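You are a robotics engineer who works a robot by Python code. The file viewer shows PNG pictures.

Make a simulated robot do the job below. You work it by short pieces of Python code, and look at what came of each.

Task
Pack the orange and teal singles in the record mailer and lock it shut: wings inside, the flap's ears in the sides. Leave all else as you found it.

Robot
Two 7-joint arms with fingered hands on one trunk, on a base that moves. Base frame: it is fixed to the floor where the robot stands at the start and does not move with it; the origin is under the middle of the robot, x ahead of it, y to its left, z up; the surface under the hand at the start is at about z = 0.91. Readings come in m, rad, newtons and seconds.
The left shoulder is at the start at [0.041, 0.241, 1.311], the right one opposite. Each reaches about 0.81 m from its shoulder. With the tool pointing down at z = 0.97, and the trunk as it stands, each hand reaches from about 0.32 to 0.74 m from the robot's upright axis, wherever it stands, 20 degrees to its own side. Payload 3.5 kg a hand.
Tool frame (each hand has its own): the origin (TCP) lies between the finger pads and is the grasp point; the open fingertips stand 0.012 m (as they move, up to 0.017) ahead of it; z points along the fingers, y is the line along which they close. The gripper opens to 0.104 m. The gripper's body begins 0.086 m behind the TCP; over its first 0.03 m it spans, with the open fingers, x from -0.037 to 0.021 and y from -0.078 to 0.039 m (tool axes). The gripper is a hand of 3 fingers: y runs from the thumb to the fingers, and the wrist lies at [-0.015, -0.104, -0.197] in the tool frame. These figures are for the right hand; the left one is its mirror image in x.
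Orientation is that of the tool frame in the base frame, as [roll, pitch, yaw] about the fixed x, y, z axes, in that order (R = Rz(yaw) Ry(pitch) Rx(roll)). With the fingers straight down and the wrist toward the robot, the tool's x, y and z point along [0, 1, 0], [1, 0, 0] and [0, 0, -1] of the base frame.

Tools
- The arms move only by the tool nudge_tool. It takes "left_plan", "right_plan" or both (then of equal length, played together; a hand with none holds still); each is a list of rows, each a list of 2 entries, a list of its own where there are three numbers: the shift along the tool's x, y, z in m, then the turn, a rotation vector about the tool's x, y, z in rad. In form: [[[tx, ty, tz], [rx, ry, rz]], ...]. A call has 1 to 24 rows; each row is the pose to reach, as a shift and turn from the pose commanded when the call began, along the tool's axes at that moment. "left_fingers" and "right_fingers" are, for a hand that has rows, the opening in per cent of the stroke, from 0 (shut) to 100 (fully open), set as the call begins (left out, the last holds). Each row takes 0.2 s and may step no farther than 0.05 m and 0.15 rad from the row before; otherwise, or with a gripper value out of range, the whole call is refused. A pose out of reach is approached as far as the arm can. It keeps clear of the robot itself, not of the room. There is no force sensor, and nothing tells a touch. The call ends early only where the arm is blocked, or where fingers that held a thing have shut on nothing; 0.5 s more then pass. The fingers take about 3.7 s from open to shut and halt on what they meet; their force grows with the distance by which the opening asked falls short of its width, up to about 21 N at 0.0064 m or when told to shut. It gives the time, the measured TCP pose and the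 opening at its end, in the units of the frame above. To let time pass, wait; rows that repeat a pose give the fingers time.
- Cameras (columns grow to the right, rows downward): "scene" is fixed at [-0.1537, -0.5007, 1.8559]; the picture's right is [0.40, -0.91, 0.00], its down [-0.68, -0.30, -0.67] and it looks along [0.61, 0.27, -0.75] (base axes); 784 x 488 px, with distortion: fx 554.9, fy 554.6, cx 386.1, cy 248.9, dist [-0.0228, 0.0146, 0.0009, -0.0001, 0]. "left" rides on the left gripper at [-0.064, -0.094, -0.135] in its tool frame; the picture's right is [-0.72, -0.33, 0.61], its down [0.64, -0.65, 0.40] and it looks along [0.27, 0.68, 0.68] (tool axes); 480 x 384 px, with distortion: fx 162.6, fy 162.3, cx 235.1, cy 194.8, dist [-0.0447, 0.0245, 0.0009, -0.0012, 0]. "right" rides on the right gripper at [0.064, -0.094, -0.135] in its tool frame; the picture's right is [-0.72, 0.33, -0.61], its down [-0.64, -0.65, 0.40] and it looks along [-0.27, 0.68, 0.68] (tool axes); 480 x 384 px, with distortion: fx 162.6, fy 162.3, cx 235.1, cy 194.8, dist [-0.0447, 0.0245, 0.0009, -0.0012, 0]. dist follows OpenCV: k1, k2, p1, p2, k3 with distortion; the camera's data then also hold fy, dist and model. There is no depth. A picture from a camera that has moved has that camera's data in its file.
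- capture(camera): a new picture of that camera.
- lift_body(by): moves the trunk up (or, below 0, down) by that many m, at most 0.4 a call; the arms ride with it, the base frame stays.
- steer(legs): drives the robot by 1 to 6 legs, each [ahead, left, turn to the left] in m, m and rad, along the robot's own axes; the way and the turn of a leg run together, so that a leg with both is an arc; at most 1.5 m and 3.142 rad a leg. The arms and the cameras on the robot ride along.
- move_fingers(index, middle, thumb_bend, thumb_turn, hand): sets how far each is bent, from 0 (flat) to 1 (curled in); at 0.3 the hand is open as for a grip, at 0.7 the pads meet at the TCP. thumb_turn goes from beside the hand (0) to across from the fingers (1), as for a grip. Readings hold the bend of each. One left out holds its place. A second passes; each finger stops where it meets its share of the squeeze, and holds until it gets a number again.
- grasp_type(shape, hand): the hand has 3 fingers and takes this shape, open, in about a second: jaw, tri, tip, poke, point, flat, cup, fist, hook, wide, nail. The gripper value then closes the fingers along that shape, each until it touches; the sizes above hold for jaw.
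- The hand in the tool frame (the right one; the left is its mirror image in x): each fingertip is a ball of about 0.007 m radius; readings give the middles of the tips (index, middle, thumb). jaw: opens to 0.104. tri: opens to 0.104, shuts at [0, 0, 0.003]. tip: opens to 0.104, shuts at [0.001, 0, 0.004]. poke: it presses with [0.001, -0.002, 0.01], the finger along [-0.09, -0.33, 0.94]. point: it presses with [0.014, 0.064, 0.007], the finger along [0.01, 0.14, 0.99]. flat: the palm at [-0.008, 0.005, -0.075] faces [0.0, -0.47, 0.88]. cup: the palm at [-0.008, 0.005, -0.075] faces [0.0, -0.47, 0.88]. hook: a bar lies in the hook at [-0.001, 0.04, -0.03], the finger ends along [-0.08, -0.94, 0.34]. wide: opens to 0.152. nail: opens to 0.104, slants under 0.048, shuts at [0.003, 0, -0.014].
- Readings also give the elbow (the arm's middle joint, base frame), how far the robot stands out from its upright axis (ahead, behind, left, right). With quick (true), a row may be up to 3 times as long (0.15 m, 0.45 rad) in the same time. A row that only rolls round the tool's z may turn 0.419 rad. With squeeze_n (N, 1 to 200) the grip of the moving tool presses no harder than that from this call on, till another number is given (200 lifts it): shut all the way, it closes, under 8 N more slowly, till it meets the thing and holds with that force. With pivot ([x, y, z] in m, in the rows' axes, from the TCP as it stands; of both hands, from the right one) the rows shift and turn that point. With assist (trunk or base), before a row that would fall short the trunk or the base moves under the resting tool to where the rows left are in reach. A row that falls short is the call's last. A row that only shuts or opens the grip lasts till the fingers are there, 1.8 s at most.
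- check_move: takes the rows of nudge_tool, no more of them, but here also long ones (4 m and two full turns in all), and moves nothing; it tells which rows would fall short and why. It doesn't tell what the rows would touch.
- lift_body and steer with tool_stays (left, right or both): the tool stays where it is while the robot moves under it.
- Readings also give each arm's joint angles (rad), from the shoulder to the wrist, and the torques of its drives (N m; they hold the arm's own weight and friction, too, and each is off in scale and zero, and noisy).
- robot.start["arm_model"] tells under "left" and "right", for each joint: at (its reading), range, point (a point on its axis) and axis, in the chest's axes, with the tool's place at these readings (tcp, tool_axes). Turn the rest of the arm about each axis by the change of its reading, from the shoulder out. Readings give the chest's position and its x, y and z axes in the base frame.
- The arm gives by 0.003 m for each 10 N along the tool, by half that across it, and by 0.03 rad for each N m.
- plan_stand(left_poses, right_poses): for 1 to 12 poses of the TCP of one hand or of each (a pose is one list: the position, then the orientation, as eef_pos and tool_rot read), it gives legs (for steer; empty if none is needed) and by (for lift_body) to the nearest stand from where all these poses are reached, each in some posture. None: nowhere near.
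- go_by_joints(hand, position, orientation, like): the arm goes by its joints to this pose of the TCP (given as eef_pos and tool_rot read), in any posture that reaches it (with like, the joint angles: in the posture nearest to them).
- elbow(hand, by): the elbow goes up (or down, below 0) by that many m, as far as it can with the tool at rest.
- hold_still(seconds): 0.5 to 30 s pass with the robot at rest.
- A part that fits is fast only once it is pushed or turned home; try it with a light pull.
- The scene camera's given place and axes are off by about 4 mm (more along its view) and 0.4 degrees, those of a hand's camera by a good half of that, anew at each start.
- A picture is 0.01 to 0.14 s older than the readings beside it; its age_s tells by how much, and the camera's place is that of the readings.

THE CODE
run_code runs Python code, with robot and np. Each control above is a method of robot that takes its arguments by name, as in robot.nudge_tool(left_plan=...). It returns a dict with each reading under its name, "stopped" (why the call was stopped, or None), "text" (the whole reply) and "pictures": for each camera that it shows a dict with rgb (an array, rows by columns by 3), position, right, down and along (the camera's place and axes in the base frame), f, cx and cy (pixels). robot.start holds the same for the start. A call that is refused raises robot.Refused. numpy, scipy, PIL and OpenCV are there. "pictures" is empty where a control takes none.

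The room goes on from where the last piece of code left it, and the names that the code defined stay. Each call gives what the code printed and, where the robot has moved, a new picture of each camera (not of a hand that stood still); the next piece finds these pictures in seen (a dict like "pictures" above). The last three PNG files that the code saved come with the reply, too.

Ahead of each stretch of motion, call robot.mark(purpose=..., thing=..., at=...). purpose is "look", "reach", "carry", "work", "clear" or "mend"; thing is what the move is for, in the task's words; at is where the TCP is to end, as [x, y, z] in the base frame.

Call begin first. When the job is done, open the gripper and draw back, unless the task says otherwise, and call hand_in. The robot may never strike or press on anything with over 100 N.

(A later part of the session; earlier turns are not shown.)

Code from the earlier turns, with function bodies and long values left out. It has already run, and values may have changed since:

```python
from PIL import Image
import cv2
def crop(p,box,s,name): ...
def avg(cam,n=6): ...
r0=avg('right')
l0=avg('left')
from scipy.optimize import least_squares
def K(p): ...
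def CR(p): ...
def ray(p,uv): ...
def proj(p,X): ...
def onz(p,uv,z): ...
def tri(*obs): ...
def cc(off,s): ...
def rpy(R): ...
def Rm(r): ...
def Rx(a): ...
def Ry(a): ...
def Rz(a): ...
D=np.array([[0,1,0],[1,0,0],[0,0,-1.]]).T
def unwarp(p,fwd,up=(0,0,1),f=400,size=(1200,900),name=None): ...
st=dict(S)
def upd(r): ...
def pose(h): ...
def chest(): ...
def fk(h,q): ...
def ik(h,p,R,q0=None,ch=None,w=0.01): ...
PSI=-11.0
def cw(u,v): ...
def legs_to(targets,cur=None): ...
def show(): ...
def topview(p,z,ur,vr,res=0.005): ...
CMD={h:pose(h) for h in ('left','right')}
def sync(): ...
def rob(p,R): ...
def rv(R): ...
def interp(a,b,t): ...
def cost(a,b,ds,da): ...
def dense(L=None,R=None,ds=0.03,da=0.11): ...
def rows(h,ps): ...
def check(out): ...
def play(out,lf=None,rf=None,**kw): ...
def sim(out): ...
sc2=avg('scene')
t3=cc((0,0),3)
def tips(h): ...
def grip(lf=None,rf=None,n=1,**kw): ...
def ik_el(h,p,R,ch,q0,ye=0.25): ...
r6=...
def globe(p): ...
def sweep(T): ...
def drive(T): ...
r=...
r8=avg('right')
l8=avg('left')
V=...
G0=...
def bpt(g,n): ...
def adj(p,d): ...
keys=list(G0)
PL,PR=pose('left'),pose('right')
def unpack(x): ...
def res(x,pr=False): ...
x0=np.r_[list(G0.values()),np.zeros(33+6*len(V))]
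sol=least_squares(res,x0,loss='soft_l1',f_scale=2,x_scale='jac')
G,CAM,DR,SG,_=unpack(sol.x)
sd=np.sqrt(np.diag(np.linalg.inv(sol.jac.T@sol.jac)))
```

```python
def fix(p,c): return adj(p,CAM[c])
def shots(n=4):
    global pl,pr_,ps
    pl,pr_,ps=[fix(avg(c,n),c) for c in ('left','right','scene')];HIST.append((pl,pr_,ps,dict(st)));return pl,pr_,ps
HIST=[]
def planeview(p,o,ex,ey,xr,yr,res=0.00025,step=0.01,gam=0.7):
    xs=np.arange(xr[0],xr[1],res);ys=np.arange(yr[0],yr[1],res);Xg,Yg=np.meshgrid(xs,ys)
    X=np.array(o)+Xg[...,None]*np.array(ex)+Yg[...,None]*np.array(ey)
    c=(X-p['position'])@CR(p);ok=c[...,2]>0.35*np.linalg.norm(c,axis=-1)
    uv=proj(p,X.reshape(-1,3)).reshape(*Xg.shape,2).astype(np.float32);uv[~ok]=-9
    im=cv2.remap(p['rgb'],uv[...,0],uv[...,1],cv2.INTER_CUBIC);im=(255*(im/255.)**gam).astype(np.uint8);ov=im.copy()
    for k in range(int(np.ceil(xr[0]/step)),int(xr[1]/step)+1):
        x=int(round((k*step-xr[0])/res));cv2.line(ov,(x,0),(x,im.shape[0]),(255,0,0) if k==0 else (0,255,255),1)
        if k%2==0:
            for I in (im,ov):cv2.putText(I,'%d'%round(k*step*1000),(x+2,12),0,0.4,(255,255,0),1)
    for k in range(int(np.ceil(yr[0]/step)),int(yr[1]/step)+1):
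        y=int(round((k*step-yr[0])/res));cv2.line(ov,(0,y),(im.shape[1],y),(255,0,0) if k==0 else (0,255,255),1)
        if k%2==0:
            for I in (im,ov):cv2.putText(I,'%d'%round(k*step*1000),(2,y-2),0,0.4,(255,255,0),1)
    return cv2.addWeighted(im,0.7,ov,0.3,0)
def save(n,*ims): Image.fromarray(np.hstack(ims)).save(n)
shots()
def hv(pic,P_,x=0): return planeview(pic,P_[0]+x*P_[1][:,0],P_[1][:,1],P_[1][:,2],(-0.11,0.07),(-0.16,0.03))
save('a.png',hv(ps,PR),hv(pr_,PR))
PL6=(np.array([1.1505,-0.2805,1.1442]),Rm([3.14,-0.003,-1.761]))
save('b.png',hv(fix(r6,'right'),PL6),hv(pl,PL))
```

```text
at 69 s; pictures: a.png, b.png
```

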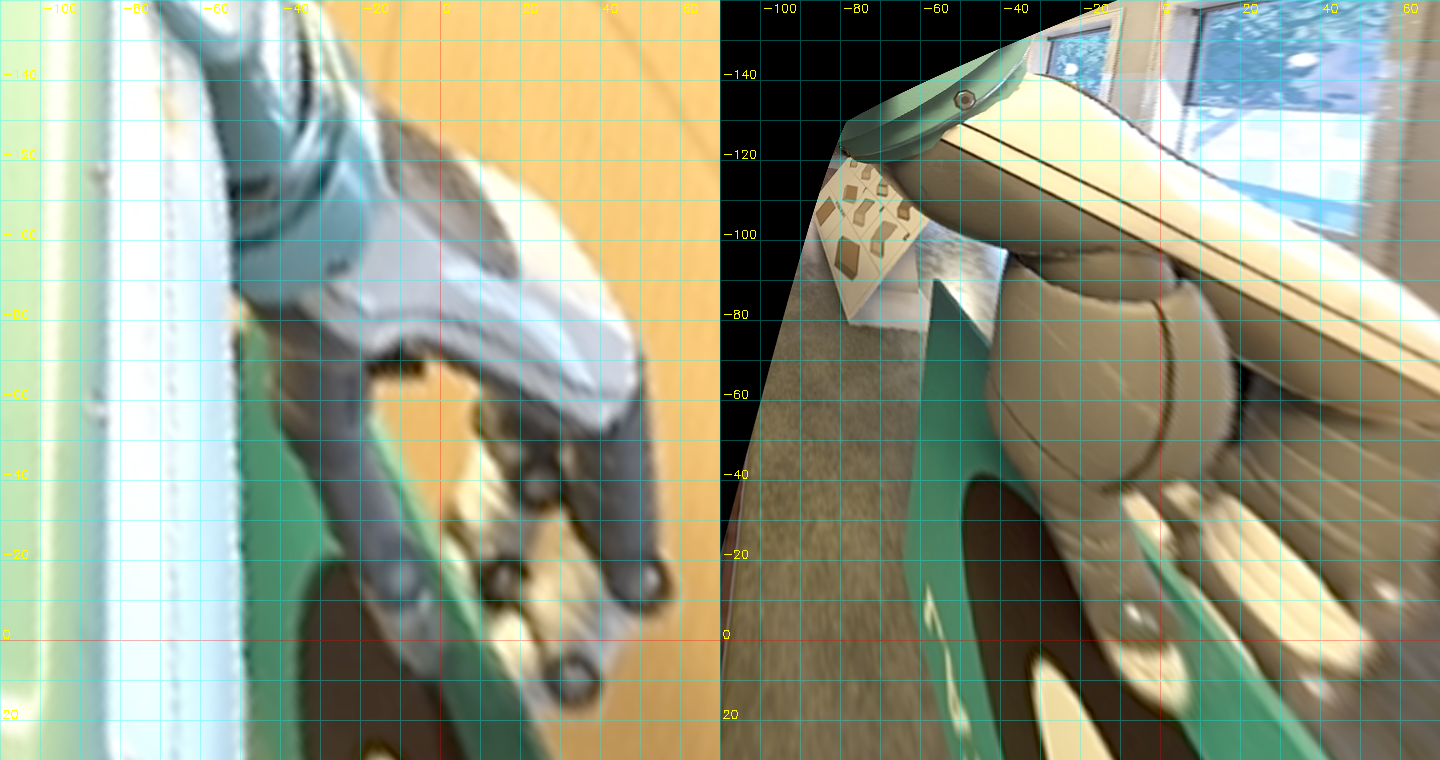

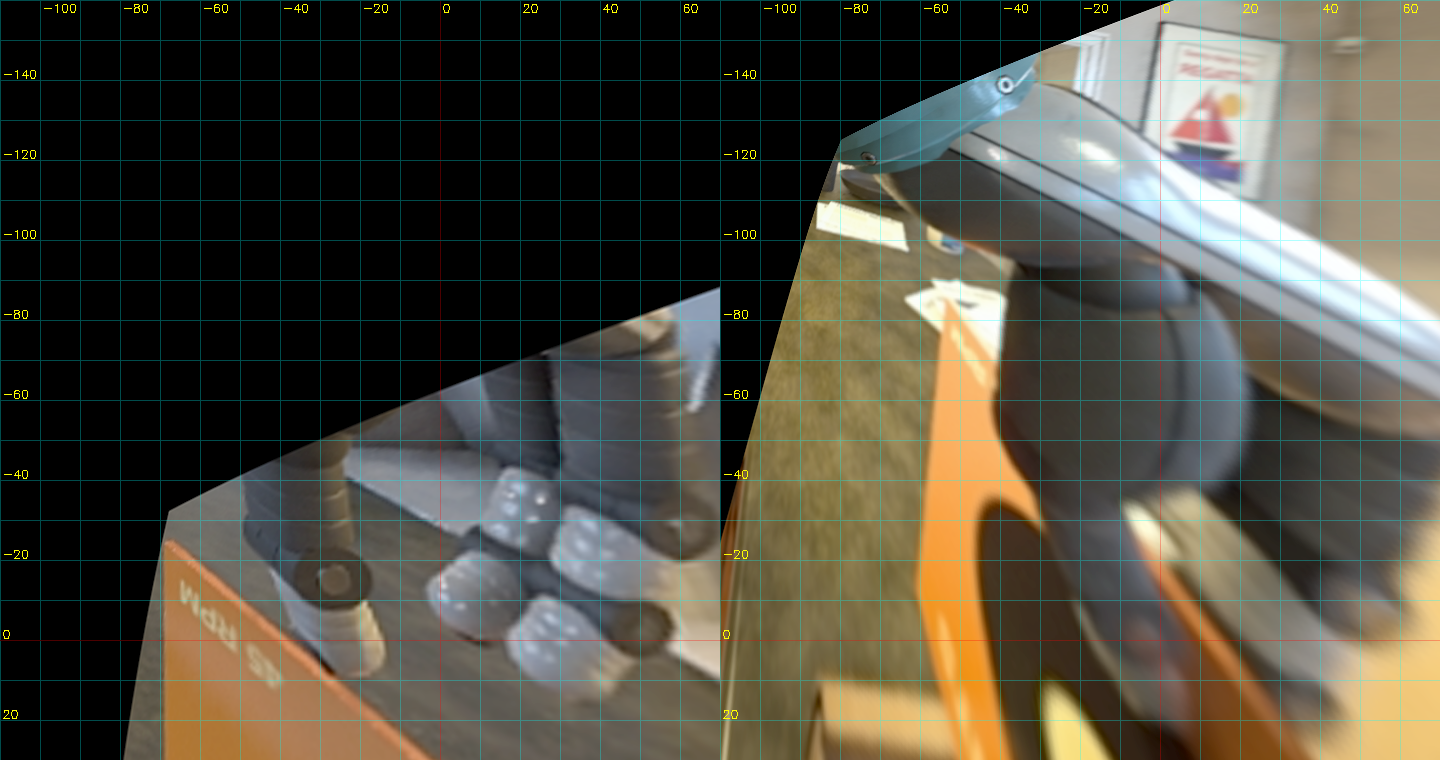

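```python
BO=np.array([0.4604,0.217,0.9152]);BY=-10.65
def B(a,b,z): return BO+Rz(BY)@[a,b,z]
def toB(X): return (np.array(X)-BO)@Rz(BY)
def spose(k,a,z,tilt,b=0):
    d=SG[k];Rc=cv2.Rodrigues(np.array([0,d[4],d[5]]))[0];R=Rz(BY)@Ry(-tilt)@D@Rc.T
    return B(a,b,z)-R@[d[0],0,0],R
def arc(k,ang,tilt,a0=0.207,z0=0.005,rad=0.165): return spose(k,a0-rad*np.sin(np.radians(ang)),z0+rad*np.cos(np.radians(ang)),tilt)
print(toB(CMD['left'][0]),toB(CMD['right'][0]))
o=dense(L=[spose('o',0.09,0.245,22),spose('o',0.135,0.205,30),spose('o',0.14,0.172,32)],ds=0.022)
full=dense(L=[o['left'][-1],arc('o',45,48),arc('o',66,50),spose('o',0.03,0.02,-10)]);sim(full);check(full)
robot.mark(purpose="carry",thing="orange single",at=arc('o',66,50)[0].tolist())
play(o);shots(2)
crop(pr_,(0,0,320,300),3,'a.png');crop(pl,(160,50,480,384),3,'b.png');crop(ps,(140,55,340,270),5,'c.png')
```

```text
[0.0377 0.032  0.2681] [ 0.0355 -0.1865  0.2661]
left 20 [ 0.74  0.08 -1.01  1.08  0.27 -1.17  0.91] 0.0 elbow [0.255 0.458 1.195] chest-rel [ 0.236  0.241 -0.213]
21 rows; every row is in reach
left fingertips at the last pose, as now bent (base frame): [[0.491, 0.209, 0.93], [0.495, 0.223, 0.931], [0.48, 0.215, 0.935]]
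left err mm [ 1.  -0.6 -0. ] rad 0.007 w 0.0001
at 71 s; pictures: scene, left, a.png, b.png, c.png
```

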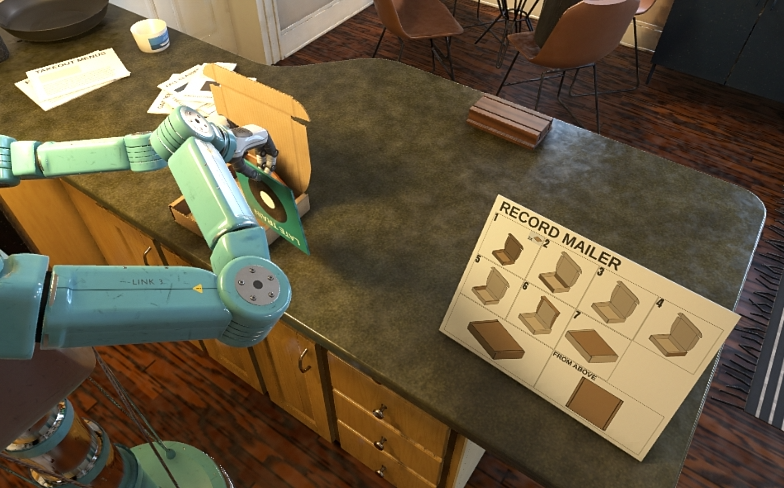

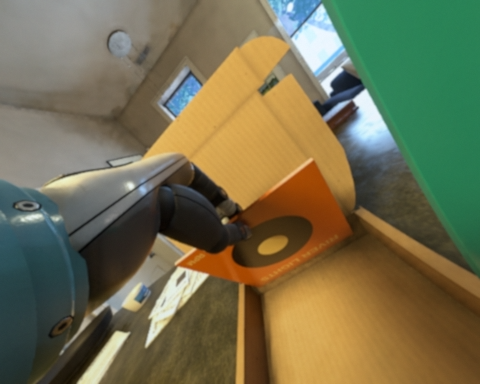

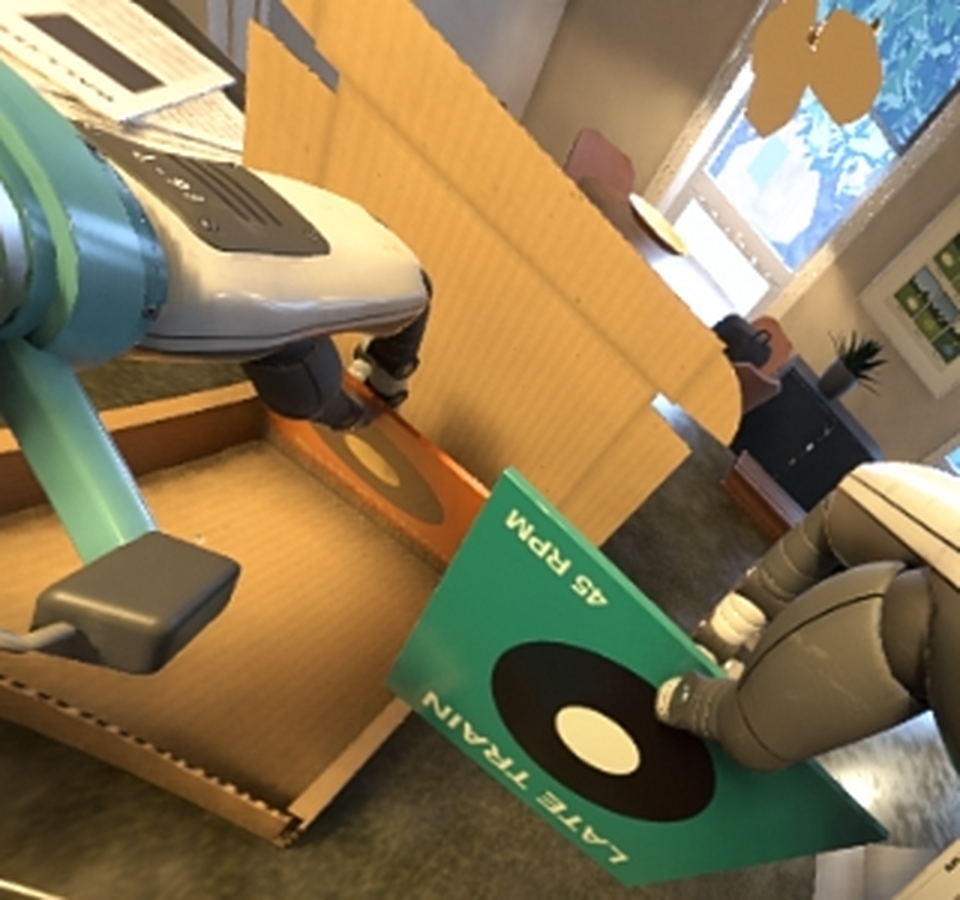

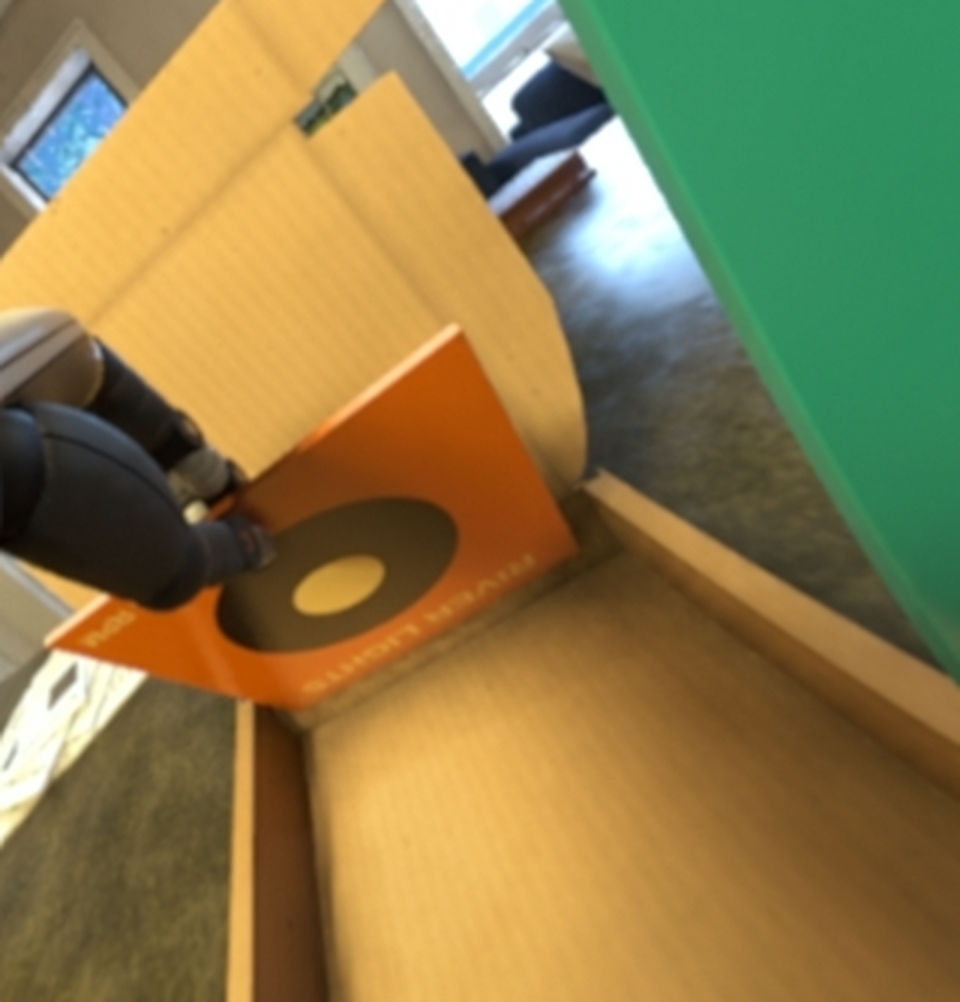

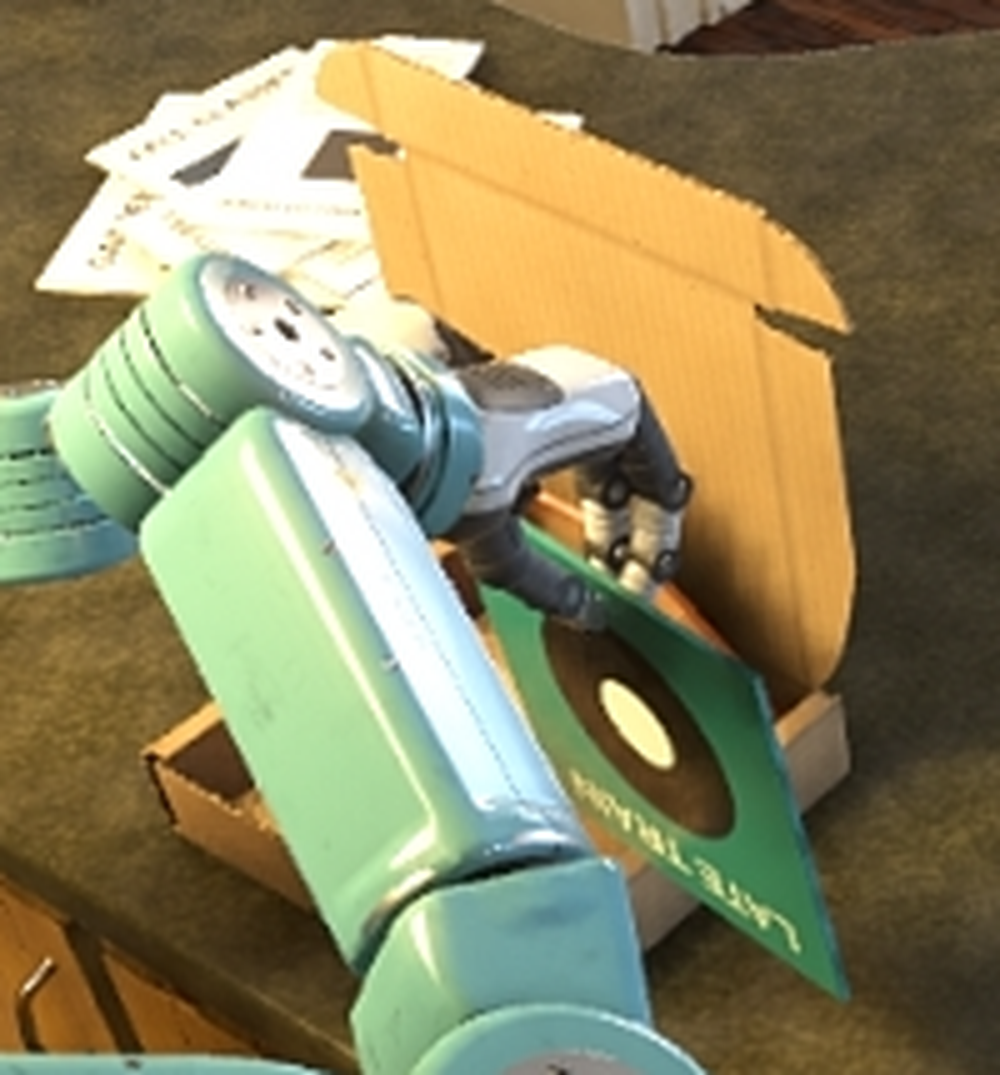

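```python
def fitsq(pic,uvs,P_,k,sz=0.1814):
    loc=np.array([[-1,0,0],[-1,0,1],[1,0,1],[1,0,0]])*[sz/2,0,sz]+[0,0,-.022] # TR BR BL TL
    F=lambda d:P_[0]+(d[:3]+loc@cv2.Rodrigues(d[3:])[0].T)@P_[1].T
    s=least_squares(lambda d:np.r_[(proj(pic,F(d))-uvs).ravel(),(d[1]+.0035)/.002],SG[k]);return s.x,toB(F(s.x)),s.fun
t=cc((160,50),3)
print(*fitsq(pl,np.array([t(458,330),t(577,549),t(303,709),t(48,646)]),pose('left'),'o'),sep='\n')
TH=[(-.008,.002,.0075),(-.015,-.018,.009),(-.027,-.048,.011),(-.031,-.062,.014),(-.03,-.09,.016)]
def thumb_clear(P_):
    best=9
    for A,Bq in zip(TH[:-1],TH[1:]):
        for s in np.linspace(0,1,8):
            y,z,r=np.array(A)*(1-s)+np.array(Bq)*s;a,b,h=toB(P_[0]+P_[1]@[0,y,z])
            best=min(best,np.hypot(max(a-.005,0,-a),max(h-.049,0))-r)
    return round(best,4)
def lay(k,phi,tilt,d,a0=0.213,z0=0.004):
    E=np.array([a0-.1814*np.cos(np.radians(phi)),0,z0+.1814*np.sin(np.radians(phi))])
    c=E-Ry(-tilt)@D@[0,-.001-.3*d,.004-.95*d];return spose(k,c[0],c[2],tilt)
for a_ in [(45,48),(60,58),(66,58),(68,58)]: print(a_,toB(arc('o',*a_,a0=.211,z0=.006)[0]),thumb_clear(arc('o',*a_,a0=.211,z0=.006)))
for a_ in [(24,58,.02),(20,40,.018),(16,22,.016),(12,6,.014),(8,-6,.011),(6,-10,.006)]: print(a_,toB(lay('o',*a_)[0]),thumb_clear(lay('o',*a_)))
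```

```text
[-0.0001 -0.0049  0.0065  0.1111  0.0167  0.0312]
[[ 0.1306 -0.0893  0.1835]
 [ 0.208  -0.0891  0.0194]
 [ 0.2086  0.0923  0.0199]
 [ 0.1312  0.0921  0.184 ]]
[-0.1821  0.0044  0.1384 -0.2304 -0.4938  0.1795  0.325  -0.2151 -0.7017]
(45, 48) [0.0943 0.0022 0.1226] 0.0808
(60, 58) [0.0681 0.0022 0.0884] 0.0315
(66, 58) [0.0603 0.0022 0.073 ] 0.0155
(68, 58) [0.058  0.0022 0.0677] 0.0099
(24, 58, 0.02) [0.0637 0.0022 0.0757] 0.0184
(20, 40, 0.018) [0.0558 0.0022 0.0601] 0.0164
(16, 22, 0.016) [0.0481 0.0022 0.0457] 0.0121
(12, 6, 0.014) [0.0416 0.0022 0.033 ] 0.0081
(8, -6, 0.011) [0.0369 0.0022 0.0224] 0.0064
(6, -10, 0.006) [0.035  0.0022 0.0208] 0.0067
at 71 s; pictures: none, as the robot has not moved
```

```python
SG['o'][0]=-0.0008
A=lambda ang,t:arc('o',ang,t,a0=.210,z0=.005,rad=.167)
play(dense(L=[A(27,33),A(37,42),A(47,50),A(57,56),A(67,59)],ds=0.016))
r=upd(robot.move_fingers(index=0.35,middle=0.35,hand='left'));print(r['stopped'],st['left_fingertips'],st['left_bend'])
shots(2);crop(pr_,(0,0,320,300),3,'a.png');crop(pl,(160,50,480,384),3,'b.png')
```

```text
left err mm [ 0.  -0.6 -1.3] rad 0.007 w 0.0001
None [[-0.0049, 0.0278, 0.0076], [0.0102, 0.0344, 0.006], [-0.0003, -0.0094, 0.0033]] [0.49, 0.48, 0.69, 1.0]
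at 75 s; pictures: scene, left, a.png, b.png
```

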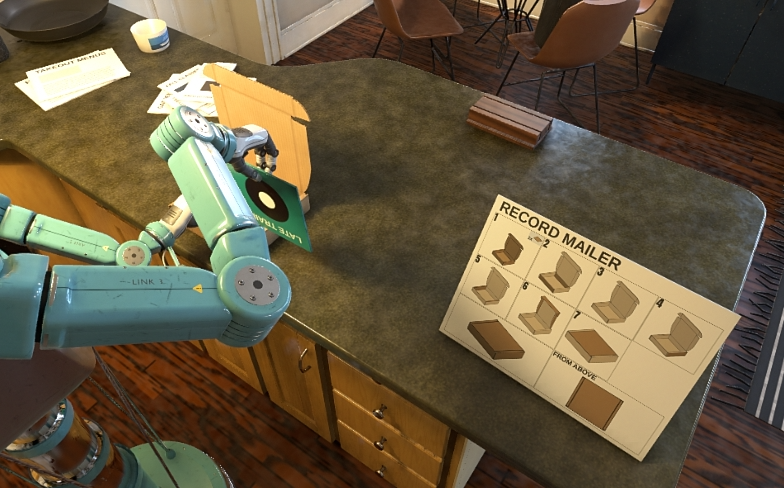

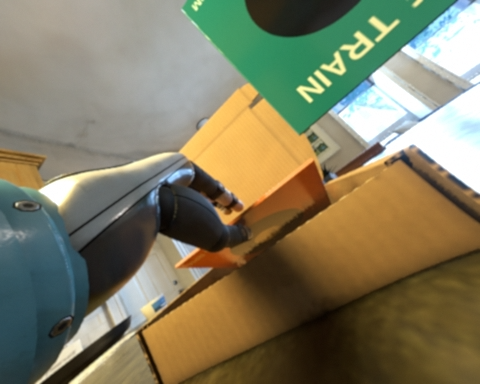

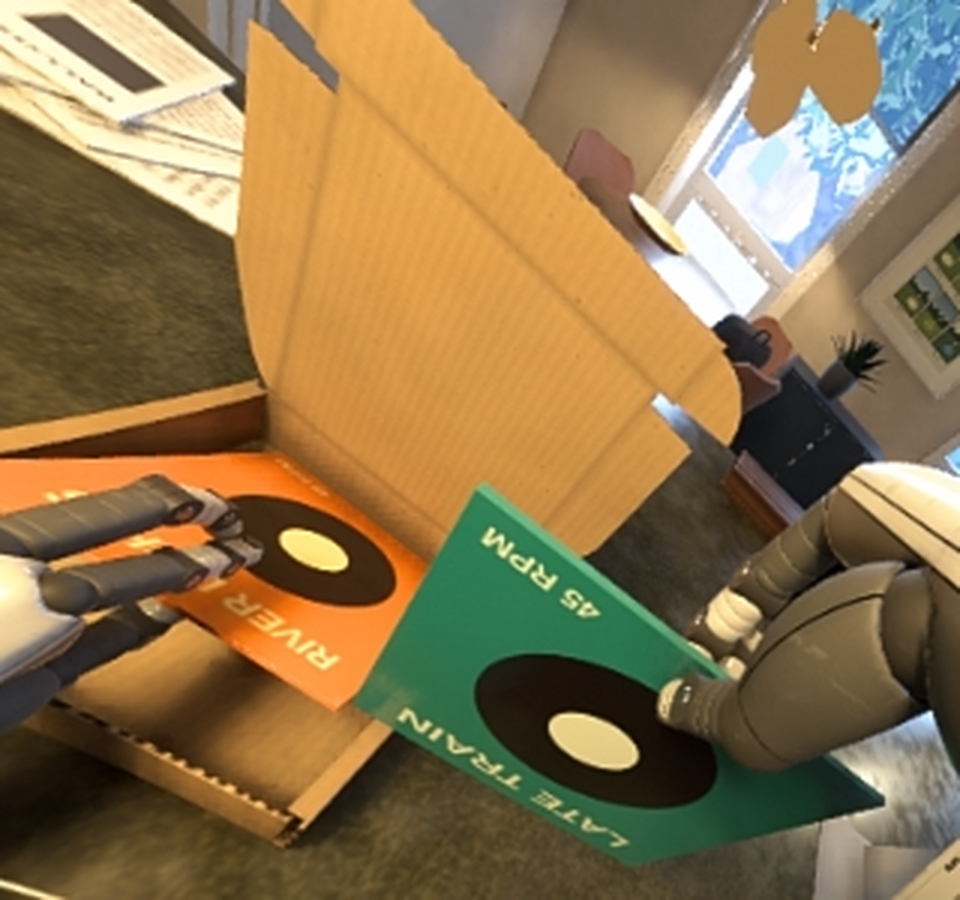

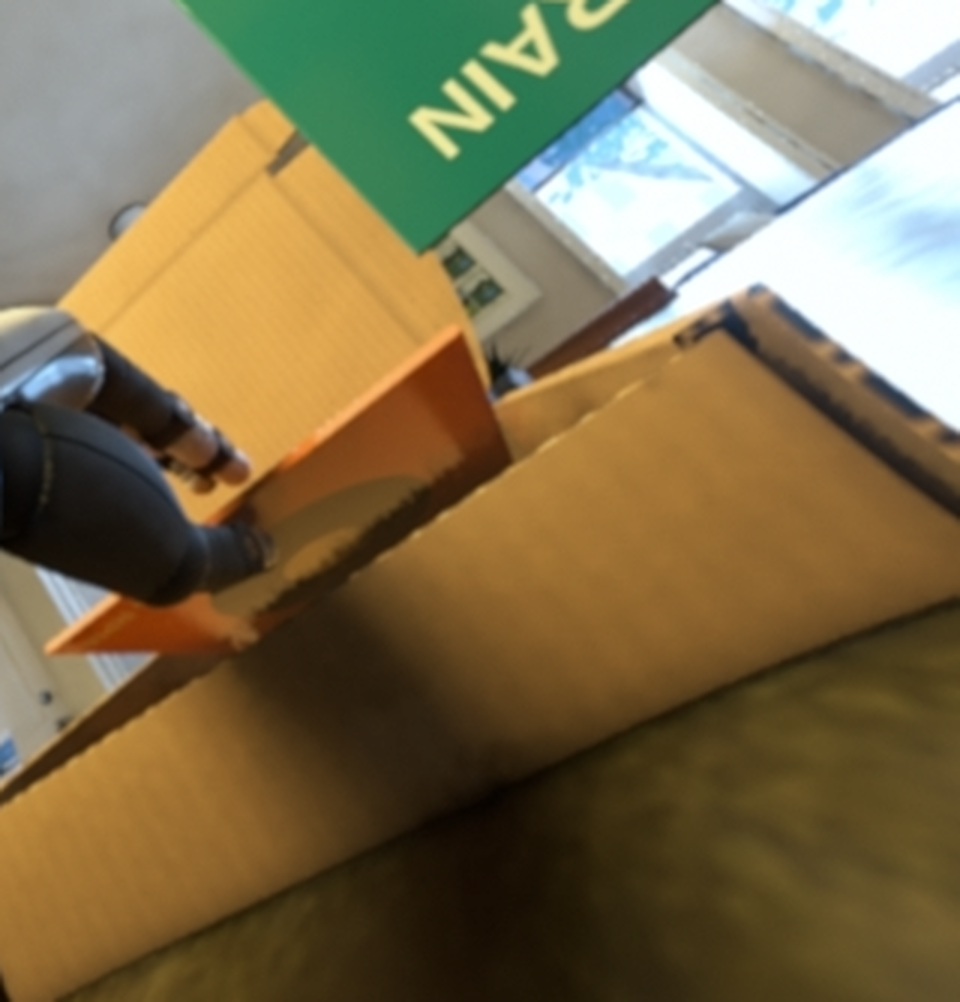

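```python
lslot=fix(avg('left',8),'left')
o=dense(L=[lay('o',*a_) for a_ in [(20,42,.018),(16,24,.016),(12,8,.014),(8,-4,.011),(6,-9,.005)]],ds=0.01,da=0.1)
play(o);print(st['left_fingertips'],st['left_bend'])
shots(2);crop(pr_,(0,0,320,300),3,'a.png');crop(pl,(160,50,480,384),3,'b.png')
save('c.png',planeview(lslot,B(0,0,0),Rz(BY)@[0,-1,0],[0,0,-1],(0.08,0.135),(-0.06,0.005),res=0.0001,step=0.005),planeview(lslot,B(0,0,0),Rz(BY)@[0,-1,0],[0,0,-1],(-0.135,-0.08),(-0.06,0.005),res=0.0001,step=0.005))
```

```text
left err mm [-1.6 -0.3  0.5] rad 0.002 w 0.0469
[[-0.0061, 0.0519, 0.0043], [0.0112, 0.0532, 0.0044], [-0.0003, -0.0094, 0.0033]] [0.35, 0.35, 0.69, 1.0]
at 78 s; pictures: scene, left, a.png, b.png, c.png
```

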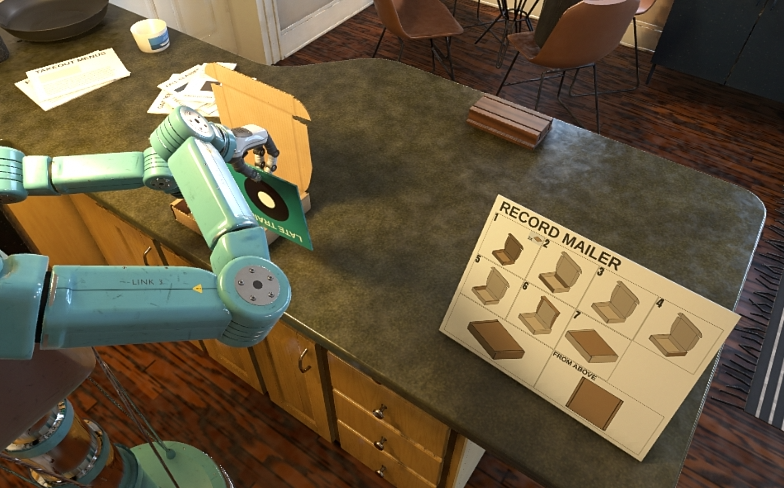

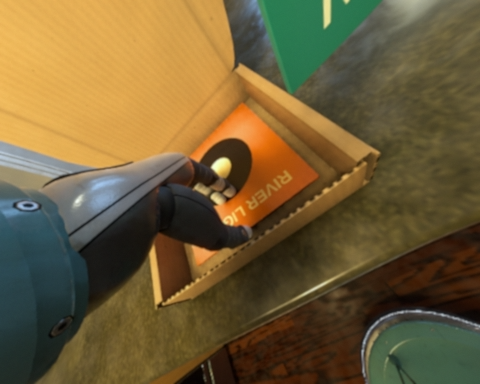

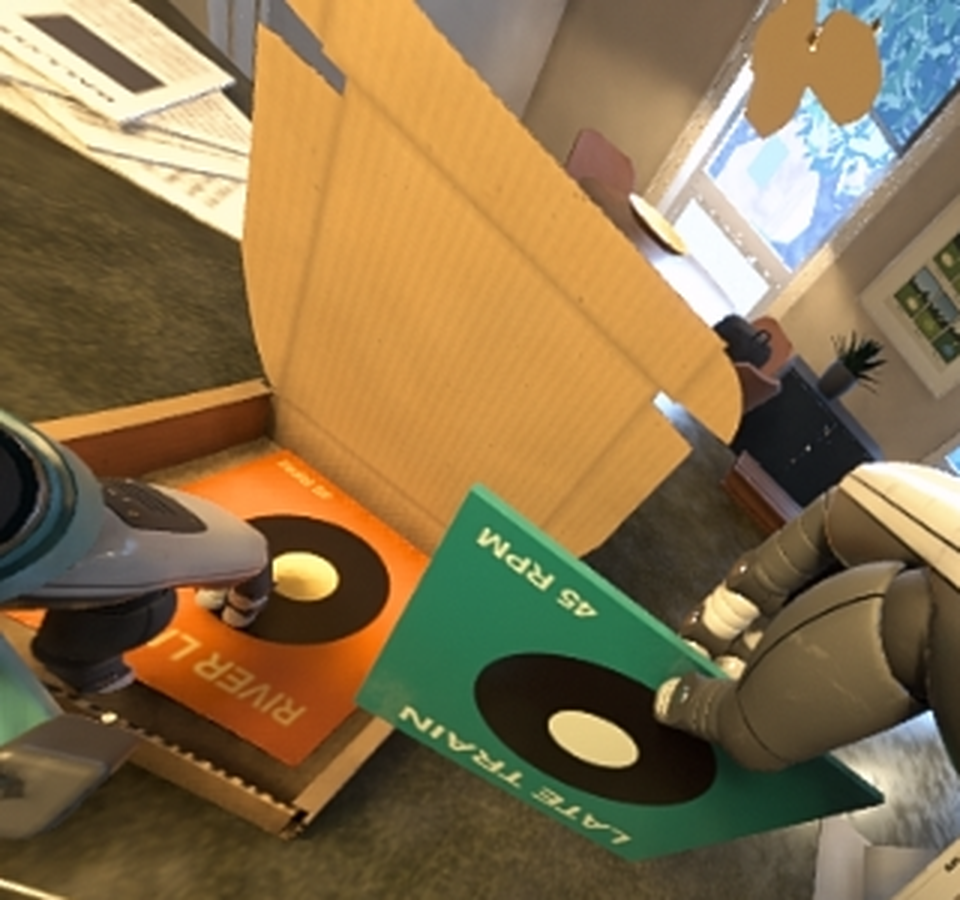

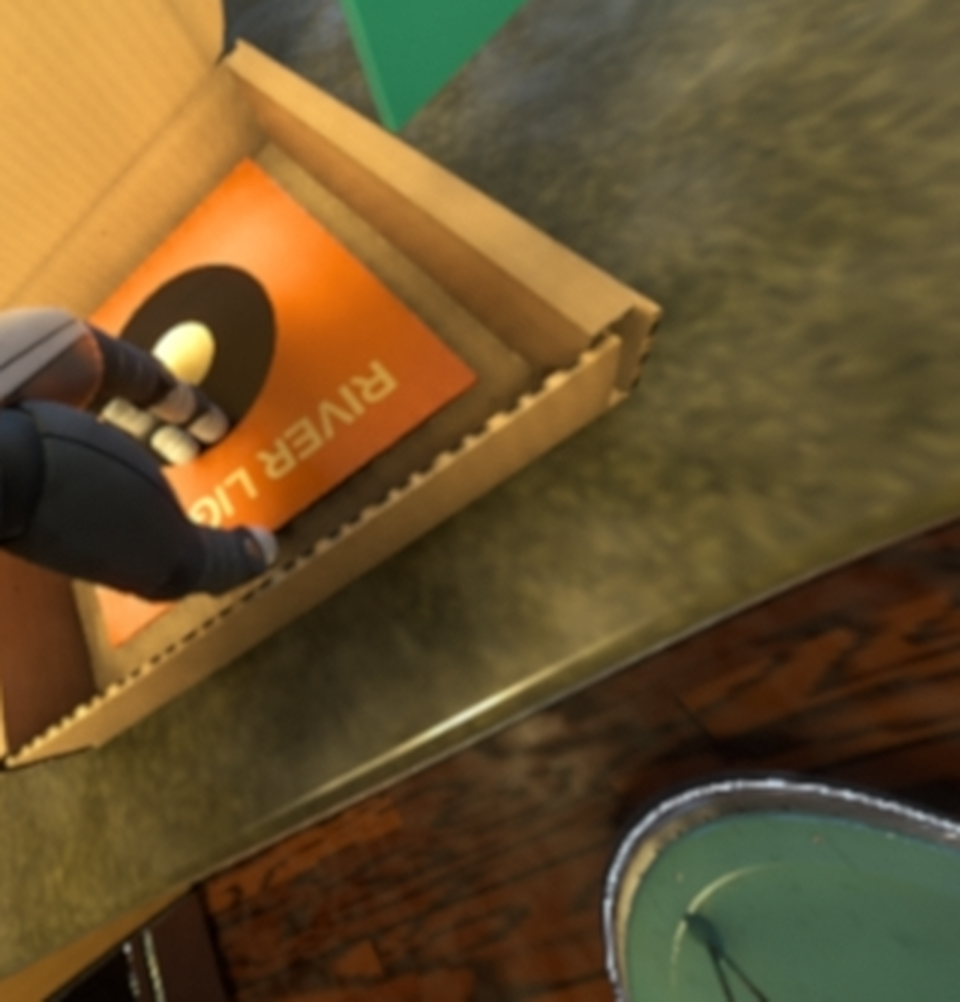

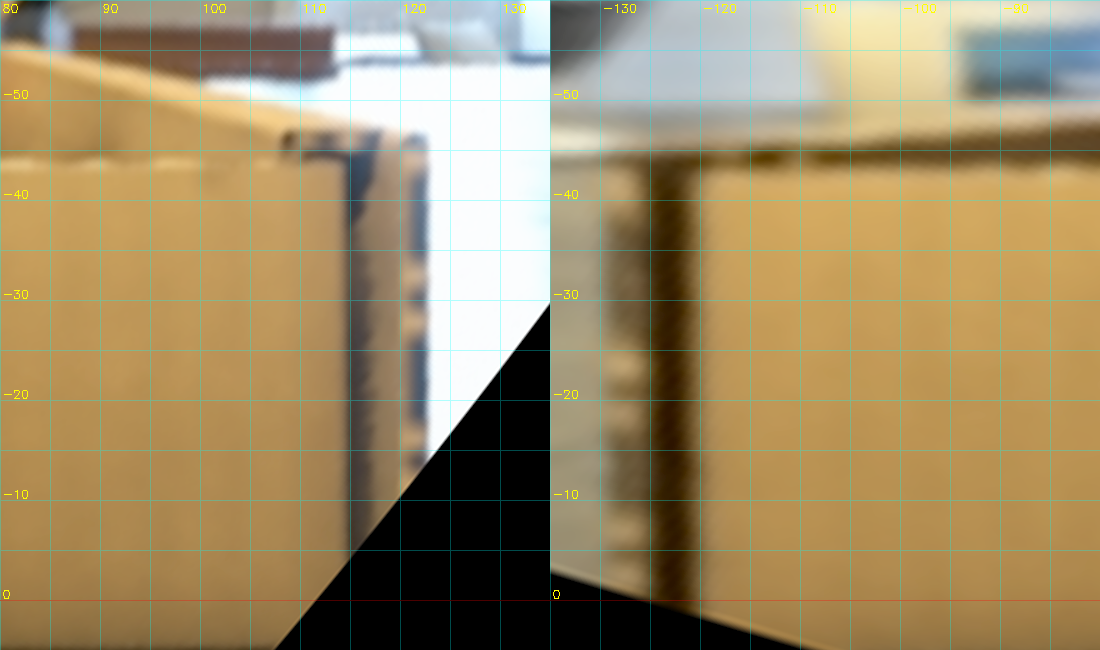

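```python
G.update(x=BO[0],y=BO[1],z=BO[2],yaw=BY)
def fitbox(views,free=('x','y','yaw'),g0=None,pr=True):
    g0=dict(g0 or G)
    def f(x):
        g=dict(g0);g.update(zip(free,x));return np.concatenate([(proj(p,[bpt(g,n) for n in ob])-[t(*uv) for uv in ob.values()]).ravel() for p,t,ob in views])
    s=least_squares(f,[g0[k] for k in free],loss='soft_l1',x_scale='jac');g=dict(g0);g.update(zip(free,s.x))
    if pr:print({k:round(float(g[k]),4) for k in free},'res',s.fun.round(1))
    return g
def setbox(g):
    global BO,BY
    G.update(g);BO=np.array([G['x'],G['y'],G['z']]);BY=G['yaw']
t=cc((160,50),3)
setbox(fitbox([(pr_,t3,dict(FtR=(308,822),FbR=(288,840),wingL=(259,22),wingR=(692,449),crR=(662,391),crL=(347,76),BtL=(262,379))),(pl,t,dict(FtR=(664,310),BtR=(238,38),FbR=(634,392)))]))
d,c,e=fitsq(pr_,np.array([t3(882,803),t3(635,861),t3(356,700),t3(474,489)]),pose('right'),'t');print(d,c,e);SG['t']=d
print(st['right_fingertips'])
def Rs(h,g,pitch):
    s=1 if h=='left' else -1;g=np.radians(g)
    z=np.array([np.cos(g),-s*np.sin(g),0]);y=np.array([np.sin(g),s*np.cos(g),0]);R=np.array([np.cross(y,z),y,z]).T
    return Rz(BY)@R@Ry(s*pitch)
def chest_at(du,dv,dz=0):
    cp,cR=chest();return cp+Rz(BY)@[du,dv,dz],cR
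print('robot in box frame',toB([*st['robot x, y, heading'][:2],0]))
for du in (0.08,0.11):
  ch=chest_at(du,0.04);q=None
  for nm,p,R in [('stage',B(.2,.2,.19),Rs('left',88,20)),('pinch',B(.215,.127,.19),Rs('left',88,20)),('fold',B(.197,.12,.19),Rs('left',40,20)),('down',B(.06,.11,.075),Rs('left',80,25)),('ear',B(-.015,.125,.03),Rs('left',45,30)),('ear2',B(-.015,.125,.03),Rs('left',70,30)),('flap',B(0,.05,.025),Rz(BY)@Ry(-40)@D)]:
    q,e,pts=ik('left',p,R,q,ch);print(du,nm,q.round(2),round(e,4),toB(pts[3]).round(2),toB(pts[5]).round(2))
```

```text
{'x': 0.4626, 'y': 0.2169, 'yaw': -10.7935} res [-0.3  0.5  0.5  1.4  0.6 -0.3  0.  -0.2 -1.1  0.9 -0.6  1.3 -1.3  0.6 -1.3 -0.5  2.8  0.7  0.   0. ]
[-0.0002 -0.0029  0.0035  0.095  -0.0135 -0.0315] [[ 0.033  -0.2771  0.2857]
 [ 0.048  -0.2797  0.105 ]
 [ 0.0408 -0.0984  0.1018]
 [ 0.0257 -0.0959  0.2826]] [ 0.462  -0.0587 -0.8541 -0.0808  0.3524  0.1458 -0.1776  0.086   0.3065]
[[0.0063, 0.004, 0.003], [-0.0131, 0.0055, 0.0035], [-0.0001, -0.0082, 0.0026]]
robot in box frame [-0.4871 -0.0467 -0.9152]
0.08 stage [ 0.69  0.23  0.14  0.82  1.38 -1.13 -0.14] 0.0 [-0.18  0.31  0.29] [0.09 0.39 0.24]
0.08 pinch [ 0.7   0.11  0.08  0.84  1.31 -1.01 -0.09] 0.0 [-0.17  0.27  0.28] [0.1  0.31 0.24]
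0.08 fold [ 0.23 -0.38  0.16  1.58 -0.   -0.47  0.94] 0.0 [-0.29  0.13  0.23] [-0.02  0.16  0.24]
0.08 down [ 0.05 -0.09  0.23  1.48  1.11 -0.94 -0.12] 0.0 [-0.34  0.21  0.2 ] [-0.07  0.27  0.14]
0.08 ear [-0.39 -0.38  0.16  1.73  0.9  -0.3  -0.06] 0.0 [-0.47  0.13  0.23] [-0.21  0.18  0.12]
0.08 ear2 [-0.26 -0.07  0.13  1.66  1.13 -0.65 -0.13] 0.0 [-0.44  0.22  0.2 ] [-0.17  0.26  0.12]
0.08 flap [-0.35 -0.38 -0.16  1.53  0.51  0.2  -0.9 ] 0.0 [-0.45  0.12  0.23] [-0.21  0.07  0.11]
0.11 stage [ 0.55  0.24  0.14  1.06  1.38 -1.14 -0.03] 0.0 [-0.18  0.31  0.26] [0.09 0.39 0.24]
0.11 pinch [ 0.56  0.12  0.07  1.08  1.28 -1.03  0.03] 0.0 [-0.17  0.28  0.26] [0.1  0.31 0.24]
0.11 fold [ 0.12 -0.38  0.12  1.7  -0.   -0.49  0.95] 0.0 [-0.29  0.13  0.22] [-0.02  0.16  0.24]
0.11 down [-0.05 -0.07  0.19  1.58  1.14 -0.92 -0.1 ] 0.0 [-0.35  0.22  0.19] [-0.07  0.27  0.14]
0.11 ear [-0.49 -0.38  0.15  1.78  1.04 -0.29 -0.19] 0.0 [-0.46  0.13  0.24] [-0.21  0.18  0.12]
0.11 ear2 [-0.36 -0.07  0.13  1.73  1.17 -0.65 -0.17] 0.0 [-0.44  0.22  0.21] [-0.17  0.26  0.12]
0.11 flap [-0.44 -0.36 -0.2   1.59  0.49  0.23 -0.88] 0.0 [-0.45  0.12  0.23] [-0.21  0.07  0.11]
at 78 s; pictures: none, as the robot has not moved
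```

```python
Lst=(B(0.11,0.17,0.19),Rs('left',88,20))
L1=(B(0.04,0.003,0.075),CMD['left'][1])
L2=(B(0.07,0.11,0.145),interp(L1,Lst,0.5)[1])
R3=spose('t',0.075,0.255,20,b=-0.02)
o=dense(L=[L1,L2,Lst],R=[CMD['right'],interp(CMD['right'],R3,0.3),R3],ds=0.022,da=0.13)
o2=None
if check(o):
    robot.mark(purpose="clear",thing="orange single",at=L1[0].tolist())
    n=3;play({'left':o['left'][:n]})
    robot.mark(purpose="carry",thing="teal single",at=arc('t',66,58)[0].tolist())
    play({h:v[n:] for h,v in o.items()},lf=35)
    play(dense(R=[spose('t',0.125,0.215,29),spose('t',0.135,0.175,32)],ds=0.02))
    shots(2);show();crop(pr_,(60,60,360,360),3,'a.png');crop(pl,(160,50,480,384),3,'b.png');crop(ps,(140,55,340,270),5,'c.png')
```

```text
15 rows; every row is in reach
left fingertips at the last pose, as now bent (base frame): [[0.652, 0.349, 1.109], [0.654, 0.355, 1.093], [0.591, 0.362, 1.104]]
right fingertips at the last pose, as now bent (base frame): [[0.539, 0.189, 1.169], [0.536, 0.171, 1.169], [0.526, 0.185, 1.166]]
left err mm [-1.   0.  -0.1] rad 0.001 w 0.0468
left err mm [-0.3 -0.8 -0.1] rad 0.004 w 0.0351
right err mm [-0.5  0.7 -0. ] rad 0.006 w 0.0013
right err mm [ 0.1 -0.8  1.9] rad 0.004 w 0.0009
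clock 84.2
stopped None
robot x, y, heading [-0.0246, 0.2622, -0.182]
chest position [-0.015, 0.2622, 1.4127]
stands out [0.659, 0.24, 0.454, 0.297]
left [0.6019, 0.3621, 1.1051] [-3.141, 1.22, 1.42] w 0.0351 jaw [0.56, 0.55, 0.57, 1.0] 
  tips [[-0.0063, 0.025, 0.0036], [0.0105, 0.0265, 0.0046], [0.0, -0.0257, 0.0033]] 
  q [0.648, 0.396, -0.176, 0.899, 1.698, -0.991, -0.099] elbow [0.2484, 0.5751, 1.2026]
right [0.5954, 0.191, 1.0921] [2.58, -0.03, 1.363] w 0.0009 jaw [0.71, 0.71, 0.68, 1.0] 
  tips [[0.0063, 0.004, 0.003], [-0.0124, 0.0067, 0.0029], [-0.0001, -0.0082, 0.0026]] 
  q [0.969, -0.021, -1.332, 1.105, -0.295, -1.098, 1.503] elbow [0.2101, 0.0115, 1.2408]
at 84 s; pictures: scene, right, left, a.png, b.png, c.png
```

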